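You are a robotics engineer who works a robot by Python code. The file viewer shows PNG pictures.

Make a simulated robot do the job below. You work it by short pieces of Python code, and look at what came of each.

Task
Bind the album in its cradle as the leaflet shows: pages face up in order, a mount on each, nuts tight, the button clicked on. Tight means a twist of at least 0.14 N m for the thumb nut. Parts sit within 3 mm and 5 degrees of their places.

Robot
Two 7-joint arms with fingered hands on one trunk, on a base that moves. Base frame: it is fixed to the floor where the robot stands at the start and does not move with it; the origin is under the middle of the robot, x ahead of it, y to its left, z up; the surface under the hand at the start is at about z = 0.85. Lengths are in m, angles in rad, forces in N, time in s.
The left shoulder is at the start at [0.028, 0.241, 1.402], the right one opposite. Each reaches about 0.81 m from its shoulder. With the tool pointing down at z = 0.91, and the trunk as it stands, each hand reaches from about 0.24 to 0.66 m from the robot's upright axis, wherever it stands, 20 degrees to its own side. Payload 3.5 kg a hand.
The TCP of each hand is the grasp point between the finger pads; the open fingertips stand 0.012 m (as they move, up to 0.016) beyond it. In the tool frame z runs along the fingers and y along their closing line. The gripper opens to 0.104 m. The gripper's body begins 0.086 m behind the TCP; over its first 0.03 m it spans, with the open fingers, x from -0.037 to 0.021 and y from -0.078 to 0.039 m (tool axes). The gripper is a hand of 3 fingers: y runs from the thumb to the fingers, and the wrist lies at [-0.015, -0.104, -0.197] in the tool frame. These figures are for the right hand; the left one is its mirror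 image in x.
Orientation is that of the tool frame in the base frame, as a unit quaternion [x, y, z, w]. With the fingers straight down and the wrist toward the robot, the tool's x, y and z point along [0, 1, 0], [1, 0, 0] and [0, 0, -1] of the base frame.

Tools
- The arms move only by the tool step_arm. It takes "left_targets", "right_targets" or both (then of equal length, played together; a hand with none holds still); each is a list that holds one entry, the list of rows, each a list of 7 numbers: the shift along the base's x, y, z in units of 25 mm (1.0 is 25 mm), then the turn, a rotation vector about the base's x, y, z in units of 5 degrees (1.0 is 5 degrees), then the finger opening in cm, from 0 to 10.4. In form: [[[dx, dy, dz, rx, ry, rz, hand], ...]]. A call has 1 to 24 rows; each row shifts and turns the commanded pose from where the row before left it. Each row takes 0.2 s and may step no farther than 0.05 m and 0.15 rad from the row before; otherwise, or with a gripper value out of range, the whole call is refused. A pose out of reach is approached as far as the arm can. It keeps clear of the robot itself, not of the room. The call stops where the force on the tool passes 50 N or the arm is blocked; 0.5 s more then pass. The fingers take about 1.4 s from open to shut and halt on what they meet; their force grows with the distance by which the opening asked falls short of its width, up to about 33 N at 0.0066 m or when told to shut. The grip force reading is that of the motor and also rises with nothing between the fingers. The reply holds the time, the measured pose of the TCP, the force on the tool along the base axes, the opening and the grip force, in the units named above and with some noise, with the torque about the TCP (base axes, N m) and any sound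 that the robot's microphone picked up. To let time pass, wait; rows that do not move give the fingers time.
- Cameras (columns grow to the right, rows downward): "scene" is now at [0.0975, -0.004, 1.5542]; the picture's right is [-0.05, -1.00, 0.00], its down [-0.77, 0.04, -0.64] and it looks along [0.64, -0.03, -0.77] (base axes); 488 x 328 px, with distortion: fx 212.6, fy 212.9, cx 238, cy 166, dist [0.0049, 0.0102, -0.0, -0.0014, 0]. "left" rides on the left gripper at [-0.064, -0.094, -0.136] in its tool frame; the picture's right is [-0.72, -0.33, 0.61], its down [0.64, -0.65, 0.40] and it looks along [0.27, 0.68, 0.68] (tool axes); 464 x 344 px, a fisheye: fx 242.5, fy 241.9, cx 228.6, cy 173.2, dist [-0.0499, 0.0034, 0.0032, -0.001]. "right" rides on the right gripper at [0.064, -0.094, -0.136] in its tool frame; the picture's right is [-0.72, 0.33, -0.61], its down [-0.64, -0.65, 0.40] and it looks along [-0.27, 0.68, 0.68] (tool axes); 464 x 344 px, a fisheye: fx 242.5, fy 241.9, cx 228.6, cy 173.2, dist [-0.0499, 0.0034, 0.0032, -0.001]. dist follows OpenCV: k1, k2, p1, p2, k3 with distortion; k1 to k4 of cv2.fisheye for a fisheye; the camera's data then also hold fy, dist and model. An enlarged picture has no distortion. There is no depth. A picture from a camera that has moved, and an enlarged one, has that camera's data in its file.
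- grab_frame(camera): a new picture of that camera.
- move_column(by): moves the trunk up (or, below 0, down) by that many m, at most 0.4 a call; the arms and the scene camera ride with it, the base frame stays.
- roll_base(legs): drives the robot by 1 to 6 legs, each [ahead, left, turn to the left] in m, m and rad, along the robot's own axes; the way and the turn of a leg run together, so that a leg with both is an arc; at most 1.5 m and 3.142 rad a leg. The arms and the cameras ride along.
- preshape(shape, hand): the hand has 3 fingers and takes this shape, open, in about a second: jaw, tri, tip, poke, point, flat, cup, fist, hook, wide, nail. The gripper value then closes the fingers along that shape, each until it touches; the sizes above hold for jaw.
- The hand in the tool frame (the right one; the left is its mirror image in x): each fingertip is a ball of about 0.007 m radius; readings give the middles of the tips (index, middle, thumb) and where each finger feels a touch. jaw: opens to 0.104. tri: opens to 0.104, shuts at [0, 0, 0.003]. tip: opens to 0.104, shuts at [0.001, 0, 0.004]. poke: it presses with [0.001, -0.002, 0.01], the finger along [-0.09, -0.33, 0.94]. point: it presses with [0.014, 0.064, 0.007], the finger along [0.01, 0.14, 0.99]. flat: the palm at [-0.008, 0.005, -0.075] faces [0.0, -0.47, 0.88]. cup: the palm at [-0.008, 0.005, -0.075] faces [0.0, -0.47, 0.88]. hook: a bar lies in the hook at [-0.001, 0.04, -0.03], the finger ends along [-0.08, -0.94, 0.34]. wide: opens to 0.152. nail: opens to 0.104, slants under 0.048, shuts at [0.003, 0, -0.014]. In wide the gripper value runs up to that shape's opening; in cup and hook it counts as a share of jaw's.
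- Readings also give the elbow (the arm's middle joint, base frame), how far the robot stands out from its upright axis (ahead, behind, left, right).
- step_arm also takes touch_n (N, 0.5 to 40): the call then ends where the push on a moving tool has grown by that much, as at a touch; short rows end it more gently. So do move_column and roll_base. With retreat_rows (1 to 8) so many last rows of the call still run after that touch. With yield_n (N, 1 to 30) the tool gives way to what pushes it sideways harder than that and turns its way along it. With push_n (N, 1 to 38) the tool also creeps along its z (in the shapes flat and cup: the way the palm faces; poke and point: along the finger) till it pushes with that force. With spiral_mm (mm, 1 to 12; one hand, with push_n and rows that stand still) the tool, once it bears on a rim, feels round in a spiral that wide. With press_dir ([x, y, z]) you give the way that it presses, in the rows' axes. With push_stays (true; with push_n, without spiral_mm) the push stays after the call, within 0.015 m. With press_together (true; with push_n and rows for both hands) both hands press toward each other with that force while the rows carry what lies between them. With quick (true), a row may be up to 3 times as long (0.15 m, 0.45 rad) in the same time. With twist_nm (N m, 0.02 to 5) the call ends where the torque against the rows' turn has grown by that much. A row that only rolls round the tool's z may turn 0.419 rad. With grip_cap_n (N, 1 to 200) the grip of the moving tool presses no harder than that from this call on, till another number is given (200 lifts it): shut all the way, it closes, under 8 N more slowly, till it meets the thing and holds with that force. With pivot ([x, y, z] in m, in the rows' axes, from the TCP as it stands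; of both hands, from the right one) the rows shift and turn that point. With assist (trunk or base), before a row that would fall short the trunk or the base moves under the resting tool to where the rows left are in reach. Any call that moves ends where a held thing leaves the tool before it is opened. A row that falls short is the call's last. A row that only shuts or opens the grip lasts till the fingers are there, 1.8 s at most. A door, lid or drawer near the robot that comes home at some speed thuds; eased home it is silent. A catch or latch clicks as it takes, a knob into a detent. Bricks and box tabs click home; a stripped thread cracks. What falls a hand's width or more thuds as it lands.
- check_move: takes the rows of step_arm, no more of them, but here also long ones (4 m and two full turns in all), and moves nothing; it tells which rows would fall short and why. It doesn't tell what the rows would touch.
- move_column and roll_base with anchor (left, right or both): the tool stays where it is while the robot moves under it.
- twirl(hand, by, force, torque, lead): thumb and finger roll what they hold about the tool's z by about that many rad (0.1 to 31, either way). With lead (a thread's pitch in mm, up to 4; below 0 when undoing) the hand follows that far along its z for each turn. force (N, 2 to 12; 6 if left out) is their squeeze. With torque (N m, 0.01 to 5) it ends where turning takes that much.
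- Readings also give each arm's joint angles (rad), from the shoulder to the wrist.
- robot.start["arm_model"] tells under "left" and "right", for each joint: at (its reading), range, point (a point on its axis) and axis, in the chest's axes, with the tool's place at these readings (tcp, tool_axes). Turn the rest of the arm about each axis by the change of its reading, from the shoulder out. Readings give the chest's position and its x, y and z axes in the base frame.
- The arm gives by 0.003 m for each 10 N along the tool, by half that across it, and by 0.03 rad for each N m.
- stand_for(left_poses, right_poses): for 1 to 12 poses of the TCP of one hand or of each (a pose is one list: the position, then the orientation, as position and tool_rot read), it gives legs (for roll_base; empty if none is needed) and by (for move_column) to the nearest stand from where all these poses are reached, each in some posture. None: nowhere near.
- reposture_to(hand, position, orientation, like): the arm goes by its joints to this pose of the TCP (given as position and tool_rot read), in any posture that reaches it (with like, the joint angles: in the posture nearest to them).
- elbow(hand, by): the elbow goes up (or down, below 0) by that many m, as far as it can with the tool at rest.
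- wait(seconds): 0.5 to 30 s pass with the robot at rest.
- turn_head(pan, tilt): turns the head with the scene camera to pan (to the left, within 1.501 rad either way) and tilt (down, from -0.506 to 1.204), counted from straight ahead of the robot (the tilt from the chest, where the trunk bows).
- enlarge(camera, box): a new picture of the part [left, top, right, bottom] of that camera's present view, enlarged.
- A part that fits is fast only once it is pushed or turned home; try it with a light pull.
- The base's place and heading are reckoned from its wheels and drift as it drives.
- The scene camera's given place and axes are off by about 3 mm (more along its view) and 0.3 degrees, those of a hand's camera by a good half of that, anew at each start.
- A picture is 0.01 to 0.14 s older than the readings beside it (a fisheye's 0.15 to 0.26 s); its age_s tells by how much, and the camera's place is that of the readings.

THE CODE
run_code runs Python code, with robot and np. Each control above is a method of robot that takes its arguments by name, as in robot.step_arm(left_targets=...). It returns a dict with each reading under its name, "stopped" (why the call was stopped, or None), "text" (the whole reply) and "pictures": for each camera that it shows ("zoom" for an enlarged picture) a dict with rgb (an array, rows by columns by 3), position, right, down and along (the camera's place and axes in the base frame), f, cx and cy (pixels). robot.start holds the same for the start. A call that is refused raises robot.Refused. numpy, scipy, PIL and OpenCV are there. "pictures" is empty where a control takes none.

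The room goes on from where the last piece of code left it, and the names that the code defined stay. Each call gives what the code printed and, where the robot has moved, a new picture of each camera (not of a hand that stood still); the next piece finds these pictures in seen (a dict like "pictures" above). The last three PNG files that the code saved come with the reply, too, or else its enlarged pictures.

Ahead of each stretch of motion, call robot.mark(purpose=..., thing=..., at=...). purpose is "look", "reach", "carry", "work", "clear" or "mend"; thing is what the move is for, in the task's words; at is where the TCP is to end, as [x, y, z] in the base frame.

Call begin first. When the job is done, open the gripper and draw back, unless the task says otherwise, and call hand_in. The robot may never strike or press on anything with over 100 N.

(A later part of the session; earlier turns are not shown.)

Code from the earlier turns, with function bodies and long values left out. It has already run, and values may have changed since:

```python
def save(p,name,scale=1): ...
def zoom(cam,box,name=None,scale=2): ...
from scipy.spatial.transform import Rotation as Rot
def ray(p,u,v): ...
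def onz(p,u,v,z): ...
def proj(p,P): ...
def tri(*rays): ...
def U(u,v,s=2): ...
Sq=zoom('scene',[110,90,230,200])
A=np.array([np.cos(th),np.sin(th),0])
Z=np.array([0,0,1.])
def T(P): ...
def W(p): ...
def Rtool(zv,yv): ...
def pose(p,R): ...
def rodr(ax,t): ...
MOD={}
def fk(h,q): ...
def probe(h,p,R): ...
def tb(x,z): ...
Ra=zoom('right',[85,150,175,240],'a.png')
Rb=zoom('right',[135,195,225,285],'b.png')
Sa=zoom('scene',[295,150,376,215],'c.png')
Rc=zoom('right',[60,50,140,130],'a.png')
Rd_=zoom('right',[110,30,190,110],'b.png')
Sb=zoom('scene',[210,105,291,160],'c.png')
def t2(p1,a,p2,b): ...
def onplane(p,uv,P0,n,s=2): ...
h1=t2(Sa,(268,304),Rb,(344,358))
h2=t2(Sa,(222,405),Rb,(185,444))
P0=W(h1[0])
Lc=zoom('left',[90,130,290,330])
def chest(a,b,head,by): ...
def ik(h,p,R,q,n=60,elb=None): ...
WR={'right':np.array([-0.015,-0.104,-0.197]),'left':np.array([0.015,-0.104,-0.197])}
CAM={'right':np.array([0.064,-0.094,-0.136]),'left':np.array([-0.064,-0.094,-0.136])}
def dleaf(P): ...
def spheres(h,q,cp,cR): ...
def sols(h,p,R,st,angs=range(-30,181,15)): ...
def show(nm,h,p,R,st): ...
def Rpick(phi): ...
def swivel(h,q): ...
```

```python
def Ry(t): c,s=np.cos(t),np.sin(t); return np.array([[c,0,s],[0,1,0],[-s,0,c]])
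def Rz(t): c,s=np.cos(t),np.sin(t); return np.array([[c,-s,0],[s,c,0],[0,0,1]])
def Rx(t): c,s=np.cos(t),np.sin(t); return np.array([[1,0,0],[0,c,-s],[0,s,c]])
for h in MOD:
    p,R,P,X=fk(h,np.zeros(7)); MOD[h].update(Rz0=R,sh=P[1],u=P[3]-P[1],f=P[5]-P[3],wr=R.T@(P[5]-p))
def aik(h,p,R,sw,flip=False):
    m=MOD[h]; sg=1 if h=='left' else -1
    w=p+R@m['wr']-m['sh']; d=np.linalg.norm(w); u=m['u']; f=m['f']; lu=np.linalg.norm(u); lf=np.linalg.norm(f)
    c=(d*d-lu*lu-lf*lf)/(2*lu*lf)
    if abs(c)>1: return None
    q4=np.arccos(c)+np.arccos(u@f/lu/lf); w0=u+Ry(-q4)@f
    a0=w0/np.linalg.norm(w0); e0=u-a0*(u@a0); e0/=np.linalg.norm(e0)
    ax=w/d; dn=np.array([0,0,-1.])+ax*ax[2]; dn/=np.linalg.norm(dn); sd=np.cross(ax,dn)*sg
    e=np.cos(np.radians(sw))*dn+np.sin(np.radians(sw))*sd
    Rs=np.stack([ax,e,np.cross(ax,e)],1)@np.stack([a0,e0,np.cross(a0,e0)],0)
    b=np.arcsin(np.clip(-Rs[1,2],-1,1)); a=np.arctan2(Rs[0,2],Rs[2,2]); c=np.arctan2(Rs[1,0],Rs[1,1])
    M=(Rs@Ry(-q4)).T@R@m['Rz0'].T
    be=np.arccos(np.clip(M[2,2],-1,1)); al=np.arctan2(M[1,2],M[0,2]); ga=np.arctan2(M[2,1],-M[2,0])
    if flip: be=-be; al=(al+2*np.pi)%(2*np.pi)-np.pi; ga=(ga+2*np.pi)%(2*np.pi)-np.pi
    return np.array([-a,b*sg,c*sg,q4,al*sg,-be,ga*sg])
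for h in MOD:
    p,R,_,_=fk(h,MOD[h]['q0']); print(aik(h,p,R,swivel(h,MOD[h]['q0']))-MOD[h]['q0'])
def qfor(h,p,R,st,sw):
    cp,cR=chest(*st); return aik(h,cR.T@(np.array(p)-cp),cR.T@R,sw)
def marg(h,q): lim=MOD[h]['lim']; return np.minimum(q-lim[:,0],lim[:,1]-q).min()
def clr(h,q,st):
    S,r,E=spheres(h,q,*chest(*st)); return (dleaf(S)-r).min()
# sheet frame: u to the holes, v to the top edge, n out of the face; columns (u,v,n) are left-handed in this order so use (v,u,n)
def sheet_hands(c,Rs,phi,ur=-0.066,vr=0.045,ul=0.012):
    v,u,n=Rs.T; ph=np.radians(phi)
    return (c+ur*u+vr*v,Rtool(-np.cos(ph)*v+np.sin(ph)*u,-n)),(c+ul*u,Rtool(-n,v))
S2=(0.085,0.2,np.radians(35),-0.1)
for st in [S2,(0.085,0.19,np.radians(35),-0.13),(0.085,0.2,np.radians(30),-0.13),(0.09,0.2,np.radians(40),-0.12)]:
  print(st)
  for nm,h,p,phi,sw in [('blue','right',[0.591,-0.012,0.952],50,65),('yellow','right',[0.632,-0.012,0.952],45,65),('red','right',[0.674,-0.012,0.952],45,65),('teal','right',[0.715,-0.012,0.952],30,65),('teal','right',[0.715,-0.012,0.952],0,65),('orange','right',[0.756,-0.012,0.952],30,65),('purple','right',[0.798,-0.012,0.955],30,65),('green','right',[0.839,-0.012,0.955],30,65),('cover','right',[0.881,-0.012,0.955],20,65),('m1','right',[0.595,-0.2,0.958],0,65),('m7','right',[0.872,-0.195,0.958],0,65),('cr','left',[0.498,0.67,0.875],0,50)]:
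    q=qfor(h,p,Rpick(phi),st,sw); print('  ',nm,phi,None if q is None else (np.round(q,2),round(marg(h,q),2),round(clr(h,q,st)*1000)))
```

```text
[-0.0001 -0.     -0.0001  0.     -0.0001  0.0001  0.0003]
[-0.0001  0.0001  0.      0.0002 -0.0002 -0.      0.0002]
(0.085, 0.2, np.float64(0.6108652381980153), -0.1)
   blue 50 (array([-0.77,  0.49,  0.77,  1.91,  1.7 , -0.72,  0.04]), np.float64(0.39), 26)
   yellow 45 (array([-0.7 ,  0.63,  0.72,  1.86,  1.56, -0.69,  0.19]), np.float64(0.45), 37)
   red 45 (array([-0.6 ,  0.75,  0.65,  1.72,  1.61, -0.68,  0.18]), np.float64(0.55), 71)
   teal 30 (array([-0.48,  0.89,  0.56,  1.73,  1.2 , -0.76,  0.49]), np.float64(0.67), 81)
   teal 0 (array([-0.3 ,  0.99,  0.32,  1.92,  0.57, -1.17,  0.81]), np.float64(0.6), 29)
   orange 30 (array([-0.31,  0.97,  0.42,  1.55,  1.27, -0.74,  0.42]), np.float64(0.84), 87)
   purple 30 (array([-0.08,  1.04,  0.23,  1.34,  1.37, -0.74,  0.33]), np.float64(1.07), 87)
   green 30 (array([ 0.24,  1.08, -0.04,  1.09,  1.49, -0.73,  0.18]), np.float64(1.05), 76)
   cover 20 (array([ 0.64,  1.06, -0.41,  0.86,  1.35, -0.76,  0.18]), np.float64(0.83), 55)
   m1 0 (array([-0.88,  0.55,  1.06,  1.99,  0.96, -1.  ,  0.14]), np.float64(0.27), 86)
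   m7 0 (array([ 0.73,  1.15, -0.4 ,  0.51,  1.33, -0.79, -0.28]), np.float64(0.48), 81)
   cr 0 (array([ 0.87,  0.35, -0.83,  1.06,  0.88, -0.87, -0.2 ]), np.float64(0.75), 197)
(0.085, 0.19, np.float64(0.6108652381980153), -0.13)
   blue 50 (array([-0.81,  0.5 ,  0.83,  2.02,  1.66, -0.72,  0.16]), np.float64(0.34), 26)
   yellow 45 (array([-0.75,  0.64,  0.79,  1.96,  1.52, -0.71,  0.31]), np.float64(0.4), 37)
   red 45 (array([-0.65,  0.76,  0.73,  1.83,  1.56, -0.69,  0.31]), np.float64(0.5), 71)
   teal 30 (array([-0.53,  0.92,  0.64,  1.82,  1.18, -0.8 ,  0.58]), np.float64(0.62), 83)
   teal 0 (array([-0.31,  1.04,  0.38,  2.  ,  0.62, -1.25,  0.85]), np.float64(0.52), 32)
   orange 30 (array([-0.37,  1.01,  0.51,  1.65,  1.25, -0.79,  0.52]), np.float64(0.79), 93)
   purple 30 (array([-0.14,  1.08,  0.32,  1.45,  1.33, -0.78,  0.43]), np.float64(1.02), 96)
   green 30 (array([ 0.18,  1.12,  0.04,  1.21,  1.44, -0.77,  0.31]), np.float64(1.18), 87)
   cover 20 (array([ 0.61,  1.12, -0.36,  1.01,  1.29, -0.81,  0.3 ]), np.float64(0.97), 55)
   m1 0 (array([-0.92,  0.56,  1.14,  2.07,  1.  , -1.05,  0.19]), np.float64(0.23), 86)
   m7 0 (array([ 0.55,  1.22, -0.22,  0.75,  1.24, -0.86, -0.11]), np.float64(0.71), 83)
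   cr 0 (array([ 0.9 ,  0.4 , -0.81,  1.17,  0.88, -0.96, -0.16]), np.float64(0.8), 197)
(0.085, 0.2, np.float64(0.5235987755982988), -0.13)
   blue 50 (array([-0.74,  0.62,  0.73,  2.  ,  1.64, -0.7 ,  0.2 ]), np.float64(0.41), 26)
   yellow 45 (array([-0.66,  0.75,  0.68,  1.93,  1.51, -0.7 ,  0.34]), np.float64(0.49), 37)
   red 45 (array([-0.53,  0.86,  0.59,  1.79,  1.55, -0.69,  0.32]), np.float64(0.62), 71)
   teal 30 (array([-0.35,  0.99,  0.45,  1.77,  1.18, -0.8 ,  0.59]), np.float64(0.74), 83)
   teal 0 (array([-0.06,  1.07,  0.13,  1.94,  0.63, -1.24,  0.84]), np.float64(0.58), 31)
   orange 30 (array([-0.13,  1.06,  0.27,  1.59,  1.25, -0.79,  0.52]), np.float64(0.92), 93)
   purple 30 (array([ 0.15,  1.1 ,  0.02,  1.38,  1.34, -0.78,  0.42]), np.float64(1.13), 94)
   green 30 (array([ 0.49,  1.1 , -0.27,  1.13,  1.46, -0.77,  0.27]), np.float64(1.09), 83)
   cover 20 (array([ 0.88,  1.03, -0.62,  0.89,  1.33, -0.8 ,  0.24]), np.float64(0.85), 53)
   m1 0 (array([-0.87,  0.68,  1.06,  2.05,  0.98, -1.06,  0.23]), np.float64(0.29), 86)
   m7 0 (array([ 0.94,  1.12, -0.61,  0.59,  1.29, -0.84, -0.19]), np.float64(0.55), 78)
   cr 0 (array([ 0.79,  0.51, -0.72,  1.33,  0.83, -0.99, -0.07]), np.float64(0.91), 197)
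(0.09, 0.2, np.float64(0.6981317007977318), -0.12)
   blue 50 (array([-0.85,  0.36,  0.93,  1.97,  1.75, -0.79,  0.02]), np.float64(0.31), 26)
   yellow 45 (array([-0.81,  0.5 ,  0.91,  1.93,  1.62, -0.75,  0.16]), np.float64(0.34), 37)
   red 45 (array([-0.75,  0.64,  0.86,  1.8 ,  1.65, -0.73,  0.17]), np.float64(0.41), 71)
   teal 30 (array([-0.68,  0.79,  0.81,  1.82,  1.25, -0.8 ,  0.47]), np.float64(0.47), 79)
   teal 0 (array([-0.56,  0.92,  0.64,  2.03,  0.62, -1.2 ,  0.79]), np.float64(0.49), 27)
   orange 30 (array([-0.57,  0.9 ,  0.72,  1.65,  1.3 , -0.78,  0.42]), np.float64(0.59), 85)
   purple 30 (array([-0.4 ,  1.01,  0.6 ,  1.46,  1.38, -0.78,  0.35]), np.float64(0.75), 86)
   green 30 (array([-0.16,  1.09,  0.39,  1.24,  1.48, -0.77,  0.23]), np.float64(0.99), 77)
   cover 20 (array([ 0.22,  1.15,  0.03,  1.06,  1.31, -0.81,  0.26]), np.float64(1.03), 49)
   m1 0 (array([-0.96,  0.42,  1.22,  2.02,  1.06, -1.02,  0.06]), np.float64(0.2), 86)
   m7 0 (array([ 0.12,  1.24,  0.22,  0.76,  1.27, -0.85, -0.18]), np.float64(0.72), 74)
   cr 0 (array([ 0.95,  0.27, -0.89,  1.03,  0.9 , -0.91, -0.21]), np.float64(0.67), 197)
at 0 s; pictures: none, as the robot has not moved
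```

```python
from scipy.optimize import minimize
S2=(0.085,0.195,np.radians(33),-0.13)
qR={50:qfor('right',[0.591,-0.012,1.07],Rpick(50),S2,65),30:qfor('right',[0.78,-0.012,1.07],Rpick(30),S2,65),0:qfor('right',[0.73,-0.2,1.07],Rpick(0),S2,65)}
qL=qfor('left',[0.498,0.67,0.97],Rpick(0),S2,50)
print(qR,qL)
def hcost(x,verbose=False):
    c=x[:3]; Rs=Rot.from_rotvec(x[3:6]).as_matrix(); J=0
    for phi,wt in ((50,.15),(30,.35),(0,.5)):
        (pr,Rr),(pl,Rl)=sheet_hands(c,Rs,phi)
        q=qfor('right',pr,Rr,S2,65)
        if q is None: return 1e3
        J+=wt*np.sum((q-qR[phi])**2)+200*max(0,0.35-marg('right',q))**2+3000*max(0,0.05-clr('right',q,S2))**2
        if verbose: print(phi,q,marg('right',q),clr('right',q,S2))
    q=qfor('left',pl,Rl,S2,50)
    if q is None: return 1e3
    J+=np.sum((q-qL)**2)+200*max(0,0.35-marg('left',q))**2+3000*max(0,0.05-clr('left',q,S2))**2+100*max(0,0.8-q[3])**2
    cs=np.array([c+Rs@np.array([i*.065,j*.09,k]) for i in(-1,0,1) for j in (-1,0,1) for k in (0,-0.03)])
    J+=3000*max(0,0.045-dleaf(cs).min())**2+3000*max(0,1.1-c[2])**2
    if verbose: print('L',q,marg('left',q),clr('left',q,S2),'sheet',dleaf(cs).min(),'\nc',c,'\nv,u,n\n',Rs.T)
    return J
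best=[]
for yaw in (-1.2,-0.5):
    r=minimize(hcost,np.r_[0.45,0.3,1.2,0,0,yaw],method='Nelder-Mead',options=dict(maxfev=1200,initial_simplex=np.r_[0.45,0.3,1.2,0,0,yaw]+np.vstack([np.zeros(6),np.diag([.04,.05,.03,.3,.3,.3])])))
    print(r.fun); hcost(r.x,True); best.append(r.x)
```

```text
{50: array([-0.9286,  0.6407,  1.136 ,  2.2263,  1.685 , -0.8383,  0.5125]), 30: array([-0.272 ,  1.236 ,  0.5882,  1.6463,  1.3757, -0.9787,  0.6195]), 0: array([-0.85  ,  1.1326,  1.2365,  1.6698,  1.178 , -1.2   ,  0.2605])} [ 0.9701  0.508  -0.7429  1.4275  0.8954 -1.1938 -0.0121]
22.327490227884645
50 [ 1.3857  0.2828 -1.0065  2.1872  0.9994 -1.6121 -2.2882] 0.326085954556107 0.0426741729043303
30 [ 1.384   0.4445 -0.9873  2.0809  1.333  -1.3216 -2.7377] 0.264296454307102 0.0471626689868541
0 [ 1.4227  0.4487 -1.0285  1.7002  1.8946 -1.3061  2.7242] 0.27777500127383536 0.05543289805806165
L [ 1.4728  0.4454 -0.7715  1.2969  1.7287 -1.7011 -0.5368] 0.306066786820252 0.25018909915340604 sheet 0.12219675813225939 
c [0.4468 0.5616 1.2007] 
v,u,n
 [[ 0.6425 -0.7636  0.0643]
 [ 0.7627  0.6291 -0.1499]
 [ 0.074   0.1453  0.9866]]
7.5324530573324155
50 [-0.2088  1.1325  0.3691  2.1757  1.6082 -0.7202  1.7567] 0.33756815417786035 0.04423142136860401
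30 [ 0.2178  1.2471  0.083   2.0285  1.7311 -1.052   1.5727] 0.4848106236689005 0.0785069445843062
0 [ 1.1506  1.1779 -0.7112  1.7915  1.725  -1.5215  1.365 ] 0.4856017571256994 0.08608999842703095
L [ 1.0577 -0.0808 -1.117   1.7438  0.0273 -0.9787  0.287 ] 0.320623704492765 0.04923130022855664 sheet 0.07101376718635508 
c [0.6159 0.2894 1.1548] 
v,u,n
 [[ 0.6148 -0.512   0.5999]
 [ 0.2422  0.8465  0.4742]
 [-0.7506 -0.1462  0.6444]]
at 0 s; pictures: none, as the robot has not moved
```

```python
def hcost2(x):
    J=hcost(x)
    if J>=1e3: return J
    Rs=Rot.from_rotvec(x[3:6]).as_matrix(); _,(pl,Rl)=sheet_hands(x[:3],Rs,0); q=qfor('left',pl,Rl,S2,50)
    return J+30*max(0,0.2-q[1])**2
res=[]
for c0,yaw,tilt in [((0.55,0.35,1.18),-0.5,-0.6),((0.5,0.35,1.2),-0.9,-0.6),((0.55,0.4,1.15),-0.2,-0.9),((0.42,0.35,1.22),-1.0,-0.3),((0.55,0.45,1.12),-0.7,-0.7)]:
    x0=np.r_[c0,Rot.from_matrix(Rz(yaw)@Ry(tilt)).as_rotvec()]
    r=minimize(hcost2,x0,method='Nelder-Mead',options=dict(maxfev=1200,initial_simplex=x0+np.vstack([np.zeros(6),np.diag([.03,.04,.03,.2,.2,.2])])))
    print(r.fun); hcost(r.x,True); res.append(r.x)
```

```text
9.659084969533932
50 [-0.1805  1.1341  0.3356  2.1835  1.5957 -0.6681  1.6987] 0.3297898234596026 0.04230726724955376
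30 [ 0.2311  1.2485  0.0734  2.0569  1.7    -1.0045  1.5422] 0.45641851068035955 0.07795629538093941
0 [ 1.1643  1.1839 -0.7086  1.8453  1.6863 -1.4825  1.3619] 0.524625639312271 0.08841837256290098
L [ 1.033  -0.0548 -1.131   1.791  -0.0832 -0.9584  0.3161] 0.3466473898045027 0.04878928168166071 sheet 0.07312582724991161 
c [0.6122 0.2969 1.1638] 
v,u,n
 [[ 0.5748 -0.5125  0.6379]
 [ 0.1825  0.8402  0.5106]
 [-0.7977 -0.177   0.5765]]
22.327490236285257
50 [ 1.3857  0.2828 -1.0065  2.1872  0.9994 -1.6121 -2.2882] 0.3260903137097122 0.04267316771070925
30 [ 1.384   0.4444 -0.9873  2.0809  1.333  -1.3216 -2.7377] 0.2643043609251978 0.04716143837521959
0 [ 1.4227  0.4487 -1.0285  1.7002  1.8946 -1.3061  2.7242] 0.2777738214101859 0.05543083098640421
L [ 1.4728  0.4454 -0.7715  1.2969  1.7287 -1.7011 -0.5368] 0.3060529079887546 0.25019102582198904 sheet 0.1222014377609505 
c [0.4468 0.5616 1.2007] 
v,u,n
 [[ 0.6425 -0.7636  0.0643]
 [ 0.7627  0.6291 -0.1499]
 [ 0.0741  0.1453  0.9866]]
9.709001187764256
50 [ 0.1787  1.1753  0.0133  2.1735  1.4577 -0.827   2.0217] 0.33980115600422733 0.044284383020271975
30 [ 0.7043  1.2035 -0.3801  1.984   1.664  -1.1454  1.7479] 0.5292813810345955 0.07116912101547249
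0 [ 1.3356  1.0149 -0.8871  1.6736  1.7064 -1.6154  1.4532] 0.39177381524346644 0.07123685102926458
L [ 1.0674  0.0219 -1.0519  1.778   0.1889 -0.9731  0.2834] 0.423374812983383 0.04963908127994731 sheet 0.06068973207504023 
c [0.6114 0.331  1.1491] 
v,u,n
 [[ 0.6669 -0.455   0.59  ]
 [ 0.2654  0.885   0.3825]
 [-0.6962 -0.0985  0.711 ]]
22.327490276082667
50 [ 1.3857  0.2828 -1.0065  2.1872  0.9993 -1.6121 -2.2882] 0.3261005332385527 0.04266995504314697
30 [ 1.384   0.4444 -0.9873  2.0809  1.333  -1.3216 -2.7377] 0.26430402446670254 0.047160412577528774
0 [ 1.4227  0.4487 -1.0285  1.7002  1.8945 -1.3061  2.7242] 0.2777803188232353 0.05543236687270059
L [ 1.4729  0.4454 -0.7715  1.2969  1.7287 -1.7011 -0.5369] 0.3060520796723081 0.2501968791165126 sheet 0.12220038169585193 
c [0.4468 0.5616 1.2007] 
v,u,n
 [[ 0.6425 -0.7636  0.0643]
 [ 0.7627  0.6291 -0.1499]
 [ 0.074   0.1453  0.9866]]
13.855782566186894
50 [ 1.4539  0.0452 -1.116   1.3175  2.199  -0.      1.0407] 0.4466754018146274 0.04844825212740858
30 [ 1.5752  0.0697 -1.0549  1.2475  1.7367 -0.3797  1.3816] 0.47111324433862334 0.08719614948475445
0 [ 1.814  -0.0489 -0.9743  0.9372  1.6932 -0.9249  1.1286] 0.3525791155601439 0.15430800266161332
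L [ 1.5326  0.924  -0.5456  2.1715  0.7697 -1.2106 -0.4695] 0.3417215359490009 0.4221756727290248 sheet 0.37042565559042906 
c [0.3895 0.6956 1.4595] 
v,u,n
 [[ 0.7764 -0.5472  0.3128]
 [-0.1892  0.2711  0.9438]
 [-0.6012 -0.7919  0.107 ]]
at 0 s; pictures: none, as the robot has not moved
```

```python
S0st=(0,0,np.radians(22.6),0); S1=(0.085,0.35,np.radians(-40),0)
qh=qfor('left',[0.77,0.29,1.16],Rpick(0),S1,70); print(qh,marg('left',qh),clr('left',qh,S1))
for by in (-0.08,-0.1,-0.13):
  for sw in (50,60,70,80):
    st=S1[:3]+(by,); o=[]
    for p in ([0.829,0.275,0.872],[0.80,0.3,0.99],[0.72,0.5,1.0],[0.498,0.68,0.98],[0.498,0.68,0.872]):
        q=qfor('left',p,Rpick(0),st,sw); o.append(None if q is None else (round(float(marg('left',q)),2),round(clr('left',q,st)*1000),round(float(q[3]),2)))
    print(by,sw,o)
cp,cR=chest(*S0st)
for t in np.linspace(0,1,6):
    q=MOD['left']['q0']*(1-t)+qh*t; p,R,P,X=fk('left',q); print(cp+cR@p,round(clr('left',q,S0st),3),round(float(dleaf(cp+cR@p)[0]),3))
def arc(d,turn):
    if abs(turn)<1e-6: return [d[0],d[1],0.]
    V=np.array([[np.sin(turn),-(1-np.cos(turn))],[1-np.cos(turn),np.sin(turn)]])/turn
    return list(np.linalg.solve(V,d))+[turn]
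leg=arc(W([0.085,0.35,0])[:2],np.radians(-62.6)); print(leg)
for t in np.linspace(0.01,1,8):
    tt=leg[2]*t; V=np.array([[np.sin(tt),-(1-np.cos(tt))],[1-np.cos(tt),np.sin(tt)]])/tt; d=T(np.r_[V@np.array(leg[:2])*t,0])
    st=(d[0],d[1],np.radians(22.6)+tt,0); cp,cR=chest(*st)
    print(d[:2],cp+cR@fk('left',qh)[0],round(clr('left',qh,st),3),cp+cR@fk('right',MOD['right']['q0'])[0],round(clr('right',MOD['right']['q0'],st),3))
```

```text
[ 1.1073  0.8791 -0.9905  1.5378  0.6501 -1.5163  1.2023] 0.4908027398239545 0.1975648116270352
-0.08 50 [(0.77, 20, 0.81), (0.6, 70, 1.42), (0.51, 116, 2.01), (0.12, 219, 2.39), (0.31, 207, 2.1)]
-0.08 60 [(0.77, 31, 0.81), (0.65, 88, 1.42), (0.51, 116, 2.01), (0.12, 219, 2.39), (0.34, 207, 2.1)]
-0.08 70 [(0.77, 41, 0.81), (0.7, 103, 1.42), (0.51, 116, 2.01), (0.11, 219, 2.39), (0.23, 207, 2.1)]
-0.08 80 [(0.77, 50, 0.81), (0.77, 116, 1.42), (0.51, 116, 2.01), (-0.03, 219, 2.39), (0.12, 207, 2.1)]
-0.1 50 [(0.91, 31, 0.94), (0.55, 72, 1.47), (0.46, 116, 2.05), (0.09, 219, 2.43), (0.31, 207, 2.16)]
-0.1 60 [(0.91, 41, 0.94), (0.6, 89, 1.47), (0.46, 116, 2.05), (0.09, 219, 2.43), (0.32, 207, 2.16)]
-0.1 70 [(0.91, 50, 0.94), (0.66, 103, 1.47), (0.46, 116, 2.05), (0.08, 219, 2.43), (0.2, 207, 2.16)]
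-0.1 80 [(0.91, 59, 0.94), (0.73, 116, 1.47), (0.46, 116, 2.05), (-0.06, 219, 2.43), (0.09, 207, 2.16)]
-0.13 50 [(0.84, 49, 1.1), (0.47, 75, 1.55), (0.41, 116, 2.1), (0.04, 219, 2.47), (0.27, 207, 2.25)]
-0.13 60 [(0.87, 57, 1.1), (0.52, 91, 1.55), (0.41, 116, 2.1), (0.04, 219, 2.47), (0.27, 207, 2.25)]
-0.13 70 [(0.91, 65, 1.1), (0.59, 104, 1.55), (0.41, 116, 2.1), (0.04, 219, 2.47), (0.17, 207, 2.25)]
-0.13 80 [(0.96, 73, 1.1), (0.67, 116, 1.55), (0.41, 116, 2.1), (-0.1, 219, 2.47), (0.05, 207, 2.25)]
[0.3376 0.2777 1.155 ] 0.199 0.158
[0.365  0.3075 1.146 ] 0.17 0.13
[0.3836 0.3544 1.1376] 0.147 0.109
[0.392  0.4179 1.1349] 0.135 0.104
[0.3879 0.495  1.1419] 0.155 0.15
[0.3685 0.5805 1.1599] 0.205 0.232
[np.float64(0.03268216919373539), np.float64(0.37731924591889915), np.float64(-1.0925761117484503)]
[-0.0011  0.0036] [0.3737 0.5801 1.1599] 0.202 [ 0.5608 -0.0796  1.1032] 0.072
[-0.0128  0.0558] [0.4463 0.5677 1.1599] 0.176 [ 0.5296 -0.1128  1.1032] 0.086
[-0.0163  0.1092] [0.5161 0.5444 1.1599] 0.154 [ 0.4937 -0.1409  1.1032] 0.108
[-0.0115  0.1625] [0.5815 0.5105 1.1599] 0.144 [ 0.4539 -0.1631  1.1032] 0.136
[0.0014 0.2145] [0.6409 0.467  1.1599] 0.152 [ 0.4112 -0.179   1.1032] 0.165
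[0.0221 0.2638] [0.6929 0.4149 1.1599] 0.177 [ 0.3665 -0.188   1.1032] 0.196
[0.0502 0.3093] [0.7363 0.3554 1.1599] 0.194 [ 0.3209 -0.1901  1.1032] 0.225
[0.085 0.35 ] [0.77   0.29   1.1599] 0.198 [ 0.2756 -0.1851  1.1032] 0.253
at 0 s; pictures: none, as the robot has not moved
```

```python
S1=(0.085,0.32,np.radians(-38),0)
qh=qfor('left',[0.77,0.285,1.16],Rpick(0),S1,70)
last=robot.start
def upd(r):
    global last; last=r; return r
def chestnow(r=None):
    r=r or last; return np.array(r['chest position']),np.array(r['chest axes']).T
cp,cR=chestnow(); p,R,_,_=fk('left',qh)
robot.mark(purpose='reach',thing='back cover',at=[float(x) for x in W([0.829,0.275,0.872])])
r=upd(robot.preshape(shape='wide',hand='left'))
r=upd(robot.reposture_to(hand='left',position=[float(x) for x in cp+cR@p],orientation=[float(x) for x in Rot.from_matrix(cR@R).as_quat()],like=[float(x) for x in qh]))
print(r['text']); print(qh)
```

```text
time: 2.8
left_position: [0.5617, 0.3934, 1.1595]
left_tool_rot: [0.437, 0.899, 0.0, 0.0]
left_contact_force: [-0.5, -0.1, -0.1]
left_moment: [0.0, 0.0, 0.01]
left_opening: 0.1517
left_finger_force: 0.1
left_shape: wide
left_fingertips: [[-0.0056, 0.0828, -0.0135], [0.0109, 0.0829, -0.0129], [-0.0001, -0.084, -0.0154]]
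left_joint angles: [1.07, 0.878, -0.934, 1.546, 0.637, -1.51, 1.152]
left_elbow: [0.2218, 0.4571, 1.3126]
right_position: [0.4885, -0.2876, 1.1034]
right_tool_rot: [0.707, 0.707, 0.0, 0.001]
right_contact_force: [0.1, 0.1, -0.4]
right_moment: [-0.02, 0.01, 0.0]
right_opening: 0.1036
right_finger_force: 0.1
right_shape: jaw
right_fingertips: [[0.0057, 0.0583, 0.003], [-0.0112, 0.0588, 0.0037], [-0.0011, -0.0586, 0.0016]]
right_joint angles: [0.468, 0.7, -0.38, 1.941, 0.543, -1.45, 0.525]
right_elbow: [0.1537, -0.4263, 1.2011]
trunk travel left (down, up): [-0.497, 0.257]
robot x, y, heading: [-0.0008, -0.0008, -0.001]
stands out: [0.642, 0.24, 0.533, 0.503]
chest position: [0.0095, -0.0003, 1.4033]
chest axes: [[0.9997, 0.0, -0.0236], [0.0, 1.0, 0.0001], [0.0236, -0.0001, 0.9997]]
head pan, tilt: [-0.052, 0.88]
[ 1.0949  0.893  -0.979   1.5548  0.6592 -1.4989  1.1731]
at 3 s; pictures: scene, left
```

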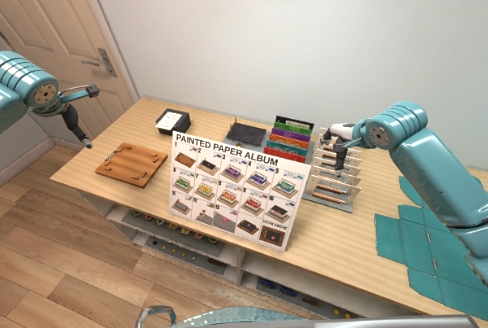

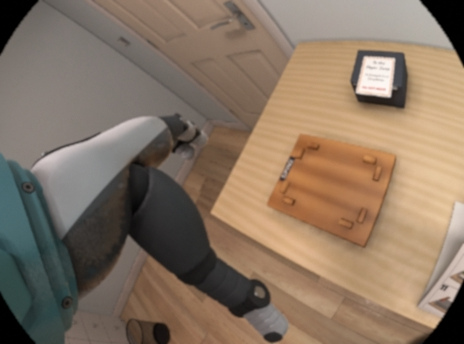

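```python
Cs=zoom('scene',[88,135,175,195],'a.png')
Cl=zoom('left',[262,122,402,262],'b.png')
Ls=zoom('scene',[160,125,320,260],'c.png')
```

```text
at 3 s; pictures: a.png, b.png, c.png
```

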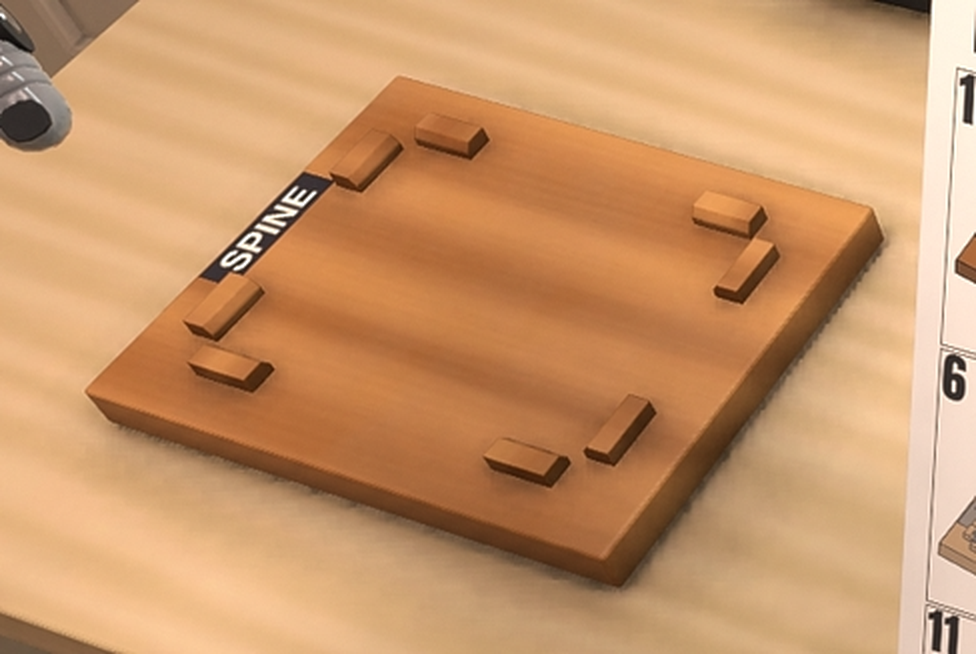

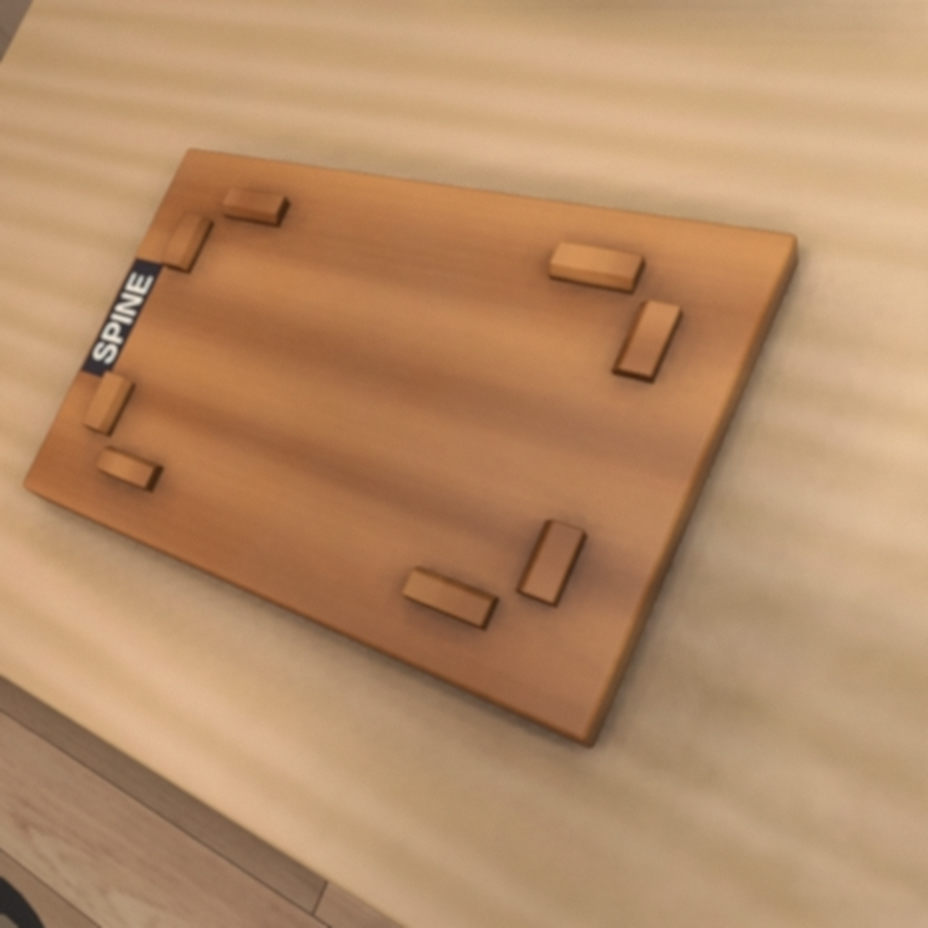

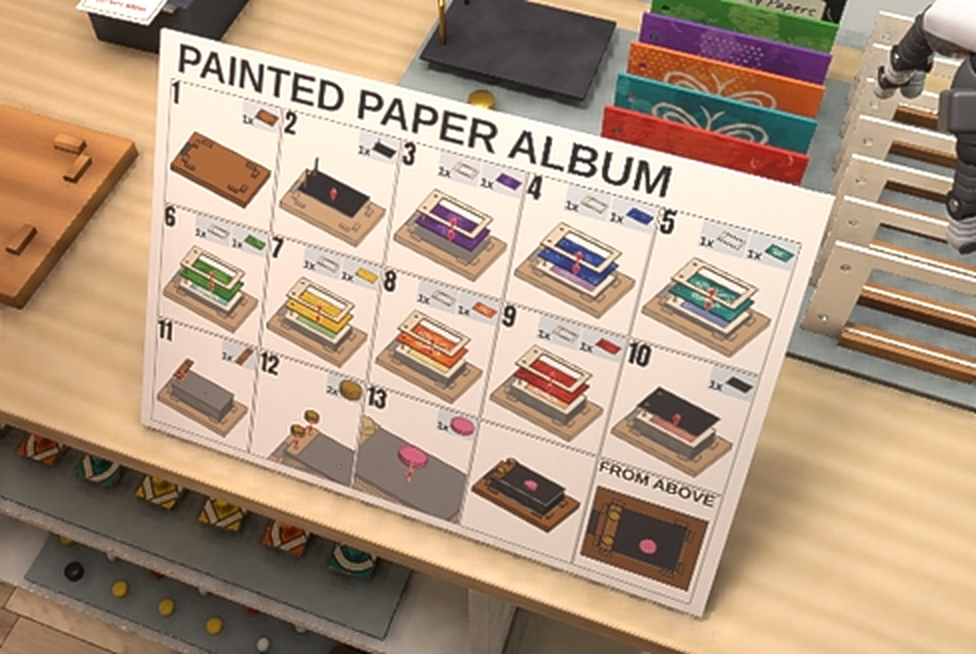

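```python
for n,a,b in [('FL',(86,392),(23,484)),('BL',(398,75),(189,149)),('BR',(870,206),(793,235)),('FR',(606,561),(587,742))]:
    print(n,t2(Cs,a,Cl,b),T(onz(Cs,*U(*a),0.865)),T(onz(Cl,*U(*b),0.865)))
print('bottom',T(onz(Cs,*U(623,587),0.85)),T(onz(Cs,*U(886,235),0.85)),T(onz(Cs,*U(111,421),0.85)))
for n,uv,z in [('farL inner bottom r',(471,159),.865),('farL inner bottom l',(417,144),.865),('farL outer top r',(477,125),.871),('farL outer bot r',(489,140),.865),('farR inner bottom r',(753,238),.865),('farR inner l',(693,221),.865),
  ('nearL inner bot r',(274,369),.865),('nearL outer bot r',(253,393),.865),('nearL outer top r',(243,377),.871),('nearR inner bot r',(571,463),.865),('nearR outer bot r',(553,487),.865),
  ('L near inner bot far',(266,293),.865),('L near inner bot near',(214,341),.865),('L far inner bot far',(404,148),.865),('L far inner near',(360,193),.865),
  ('R near inner bot near',(587,458),.865),('R near outer bot near',(615,466),.865),('R far inner near',(716,297),.865),('R far outer near',(742,304),.865)]:
    print(n,T(onz(Cs,*U(*uv),z)))
print('leaf',T(onz(Ls,*U(141,429),.85)),T(onz(Ls,*U(702,619),.85)),T(onz(Ls,*U(161,29),1.12)),T(onz(Ls,*U(836,197),1.12)))
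```

```text
FL (array([0.4091, 0.7787, 0.8588]), 0.7) [0.4066 0.7712 0.865 ] [0.4082 0.775  0.865 ]
BL (array([0.5959, 0.7855, 0.8534]), 0.2) [0.5878 0.773  0.865 ] [0.59   0.7773 0.865 ]
BR (array([0.5923, 0.5453, 0.8628]), 1.4) [0.5891 0.5437 0.865 ] [0.5926 0.5445 0.865 ]
FR (array([0.4093, 0.5412, 0.8626]), 0.9) [0.4075 0.54   0.865 ] [0.4099 0.5403 0.865 ]
bottom [0.4069 0.5384 0.85  ] [0.5881 0.54   0.85  ] [0.4054 0.7679 0.85  ]
farL inner bottom r [0.557  0.7122 0.865 ]
farL inner bottom l [0.5567 0.7387 0.865 ]
farL outer top r [0.57   0.7164 0.871 ]
farL outer bot r [0.5686 0.7122 0.865 ]
farR inner bottom r [0.5583 0.5784 0.865 ]
farR inner l [0.5581 0.6062 0.865 ]
nearL inner bot r [0.4395 0.7121 0.865 ]
nearL outer bot r [0.4273 0.7115 0.865 ]
nearL outer top r [0.4294 0.7145 0.871 ]
nearR inner bot r [0.4399 0.5784 0.865 ]
nearR outer bot r [0.4285 0.5779 0.865 ]
L near inner bot far [0.4696 0.7413 0.865 ]
L near inner bot near [0.443  0.7433 0.865 ]
L far inner bot far [0.553  0.7423 0.865 ]
L far inner near [0.526  0.7424 0.865 ]
R near inner bot near [0.4438 0.5742 0.865 ]
R near outer bot near [0.4442 0.5623 0.865 ]
R far inner near [0.5268 0.5744 0.865 ]
R far outer near [0.5271 0.5628 0.865 ]
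leaf [0.3463 0.3917 0.85  ] [ 0.3505 -0.0312  0.85  ] [0.4942 0.3895 1.12  ] [ 0.4971 -0.0292  1.12  ]
at 3 s; pictures: none, as the robot has not moved
```

```python
leg=arc(W([0.085,0.32,0])[:2]+0.0008,np.radians(-60.6)+0.001)
r=upd(robot.roll_base(legs=[[float(x) for x in leg]]))
print(r['text']); x,y,hd=r['robot x, y, heading']; print(T([x,y,0]),np.degrees(hd)+22.6,T(r['left_position']))
```

```text
time: 6.2
left_position: [0.8177, -0.0372, 1.1603]
left_tool_rot: [0.831, 0.556, 0.001, 0.001]
left_contact_force: [-0.6, 0.1, -0.5]
left_moment: [0.02, -0.02, 0.0]
left_opening: 0.1517
left_finger_force: 0.0
left_shape: wide
left_fingertips: [[-0.0056, 0.0828, -0.0135], [0.0109, 0.0829, -0.0129], [-0.0001, -0.084, -0.0154]]
left_joint angles: [1.068, 0.878, -0.934, 1.552, 0.635, -1.513, 1.154]
left_elbow: [0.7017, 0.2954, 1.313]
right_position: [0.1891, -0.309, 1.1032]
right_tool_rot: [0.967, 0.256, 0.0, 0.0]
right_contact_force: [-0.2, 0.0, 1.1]
right_moment: [0.01, 0.01, 0.02]
right_opening: 0.1036
right_finger_force: 0.0
right_shape: jaw
right_fingertips: [[0.0057, 0.0583, 0.003], [-0.0112, 0.0588, 0.0037], [-0.0011, -0.0586, 0.0016]]
right_joint angles: [0.469, 0.7, -0.38, 1.941, 0.543, -1.45, 0.525]
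right_elbow: [-0.0962, -0.0884, 1.2017]
trunk travel left (down, up): [-0.497, 0.257]
robot x, y, heading: [0.2011, 0.2577, -1.057]
stands out: [0.641, 0.24, 0.533, 0.503]
chest position: [0.2027, 0.2492, 1.4027]
chest axes: [[0.4935, -0.8694, -0.0234], [0.8697, 0.4936, -0.0004], [0.0119, -0.0202, 0.9997]]
head pan, tilt: [-0.052, 0.88]
[0.0866 0.3152 0.    ] -37.96163894532801 [0.7692 0.2799 1.1603]
at 6 s; pictures: scene, right, left
```

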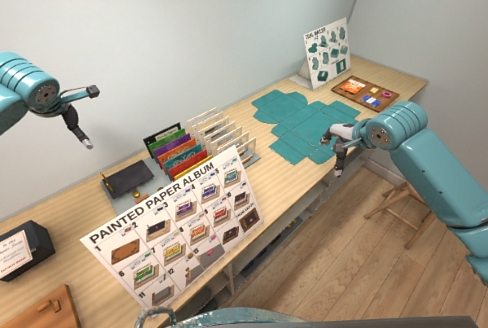

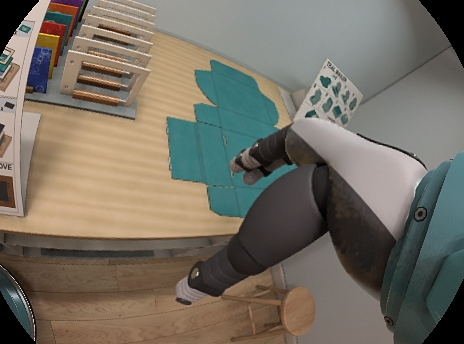

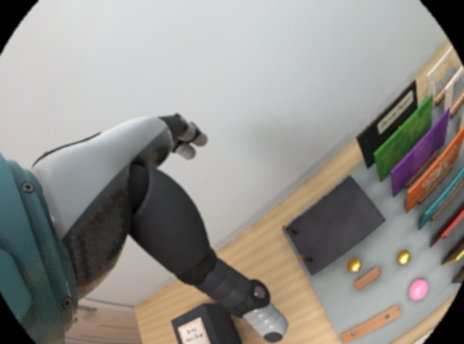

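```python
B1s=zoom('scene',[90,148,171,212],'a.png')
B1l=zoom('left',[272,165,397,290],'b.png')
P1l=zoom('left',[330,235,440,344],'c.png')
```

```text
at 6 s; pictures: a.png, b.png, c.png
```

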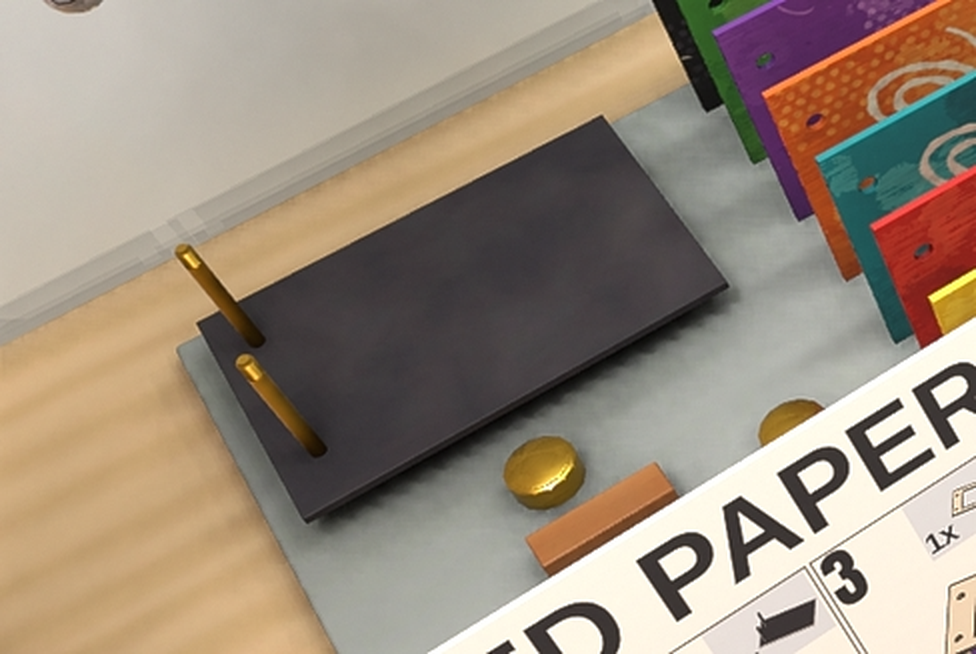

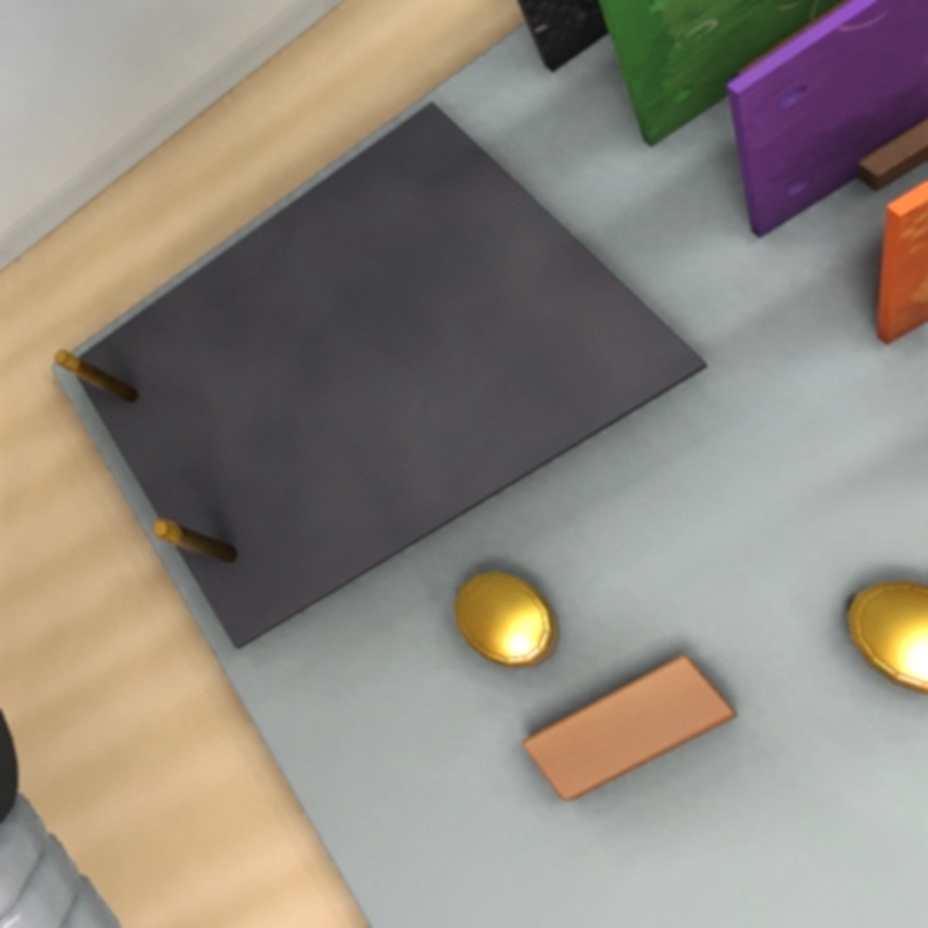

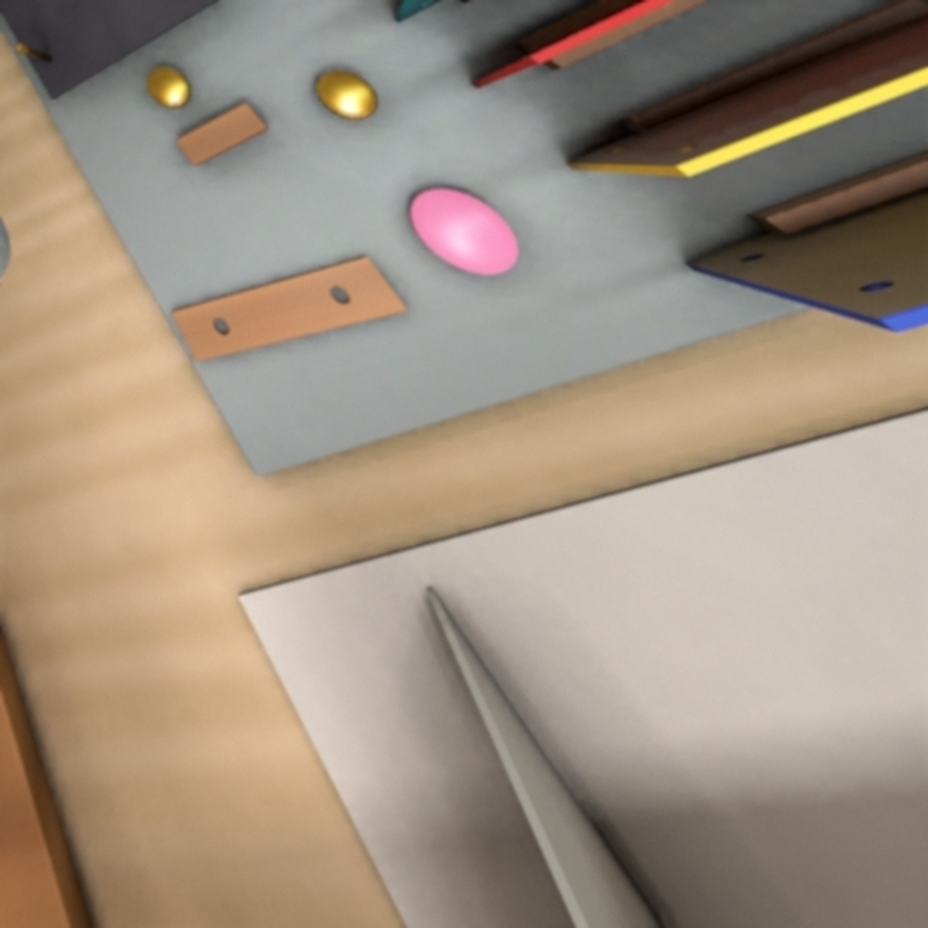

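```python
for n,a,b in [('FL',(303,517),(236,645)),('FR',(728,284),(707,363)),('BR',(603,115),(432,102)),('BL',(195,323),(76,360)),('tip1',(243,359),(161,526)),('tip2',(181,249),(61,356)),('nut1',(541,463),(505,618)),('blockBL',(526,537),(523,745)),('blockBR',(657,461),(684,655)),('purpleTL',(715,37),(735,96))]:
    print(n,t2(B1s,a,B1l,b),T(onz(B1s,*U(*a),0.872)),T(onz(B1l,*U(*b),0.872)))
print('nut dia',np.linalg.norm(onz(B1s,*U(503,473),.865)-onz(B1s,*U(585,470),.865)))
for n,uv,z in [('s1',(173,312),.858),('s2',(367,256),.858),('s3',(407,310),.858),('s4',(198,360),.858),('h1',(221,326),.858),('h2',(340,294),.858),('button',(464,231),.862),('b1',(412,205),.862),('b2',(518,257),.862),('nut1',(168,86),.866),('nut2',(347,94),.866),('foot',(240,595),.852),('prop',(430,587),.852)]:
    print(n,T(onz(P1l,*U(*uv),z)))
```

```text
FL (array([0.7673, 0.3323, 0.8739]), 0.8) [0.7694 0.3332 0.872 ] [0.7675 0.332  0.872 ]
FR (array([0.7655, 0.1674, 0.8727]), 1.2) [0.766  0.1686 0.872 ] [0.7657 0.1662 0.872 ]
BR (array([0.8805, 0.1664, 0.8727]), 0.8) [0.8811 0.1671 0.872 ] [0.8809 0.1656 0.872 ]
BL (array([0.8831, 0.3309, 0.8706]), 2.2) [0.8829 0.3328 0.872 ] [0.8816 0.3283 0.872 ]
tip1 (array([0.7925, 0.3177, 0.9317]), 0.7) [0.8537 0.3249 0.872 ] [0.8117 0.3332 0.872 ]
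tip2 (array([0.8578, 0.3176, 0.9302]), 0.6) [0.9235 0.3245 0.872 ] [0.8867 0.3328 0.872 ]
nut1 (array([0.7373, 0.258 , 0.8693]), 0.7) [0.7352 0.2587 0.872 ] [0.7368 0.257  0.872 ]
blockBL (array([0.709 , 0.2753, 0.8718]), 0.6) [0.7089 0.2759 0.872 ] [0.7089 0.2747 0.872 ]
blockBR (array([0.7095, 0.2255, 0.8703]), 0.5) [0.7082 0.226  0.872 ] [0.7093 0.225  0.872 ]
purpleTL (array([0.7897, 0.1297, 0.9673]), 0.9) [0.8919 0.1111 0.872 ] [0.8236 0.1032 0.872 ]
nut dia 0.029953020707532092
s1 [0.6386 0.3394 0.858 ]
s2 [0.6286 0.2297 0.858 ]
s3 [0.6063 0.2319 0.858 ]
s4 [0.617  0.3411 0.858 ]
h1 [0.6257 0.3186 0.858 ]
h2 [0.6198 0.2534 0.858 ]
button [0.624  0.1854 0.862 ]
b1 [0.6394 0.1948 0.862 ]
b2 [0.6098 0.1762 0.862 ]
nut1 [0.7382 0.2574 0.866 ]
nut2 [0.691  0.1783 0.866 ]
foot [0.5385 0.3867 0.852 ]
prop [0.5287 0.3028 0.852 ]
at 6 s; pictures: none, as the robot has not moved
```

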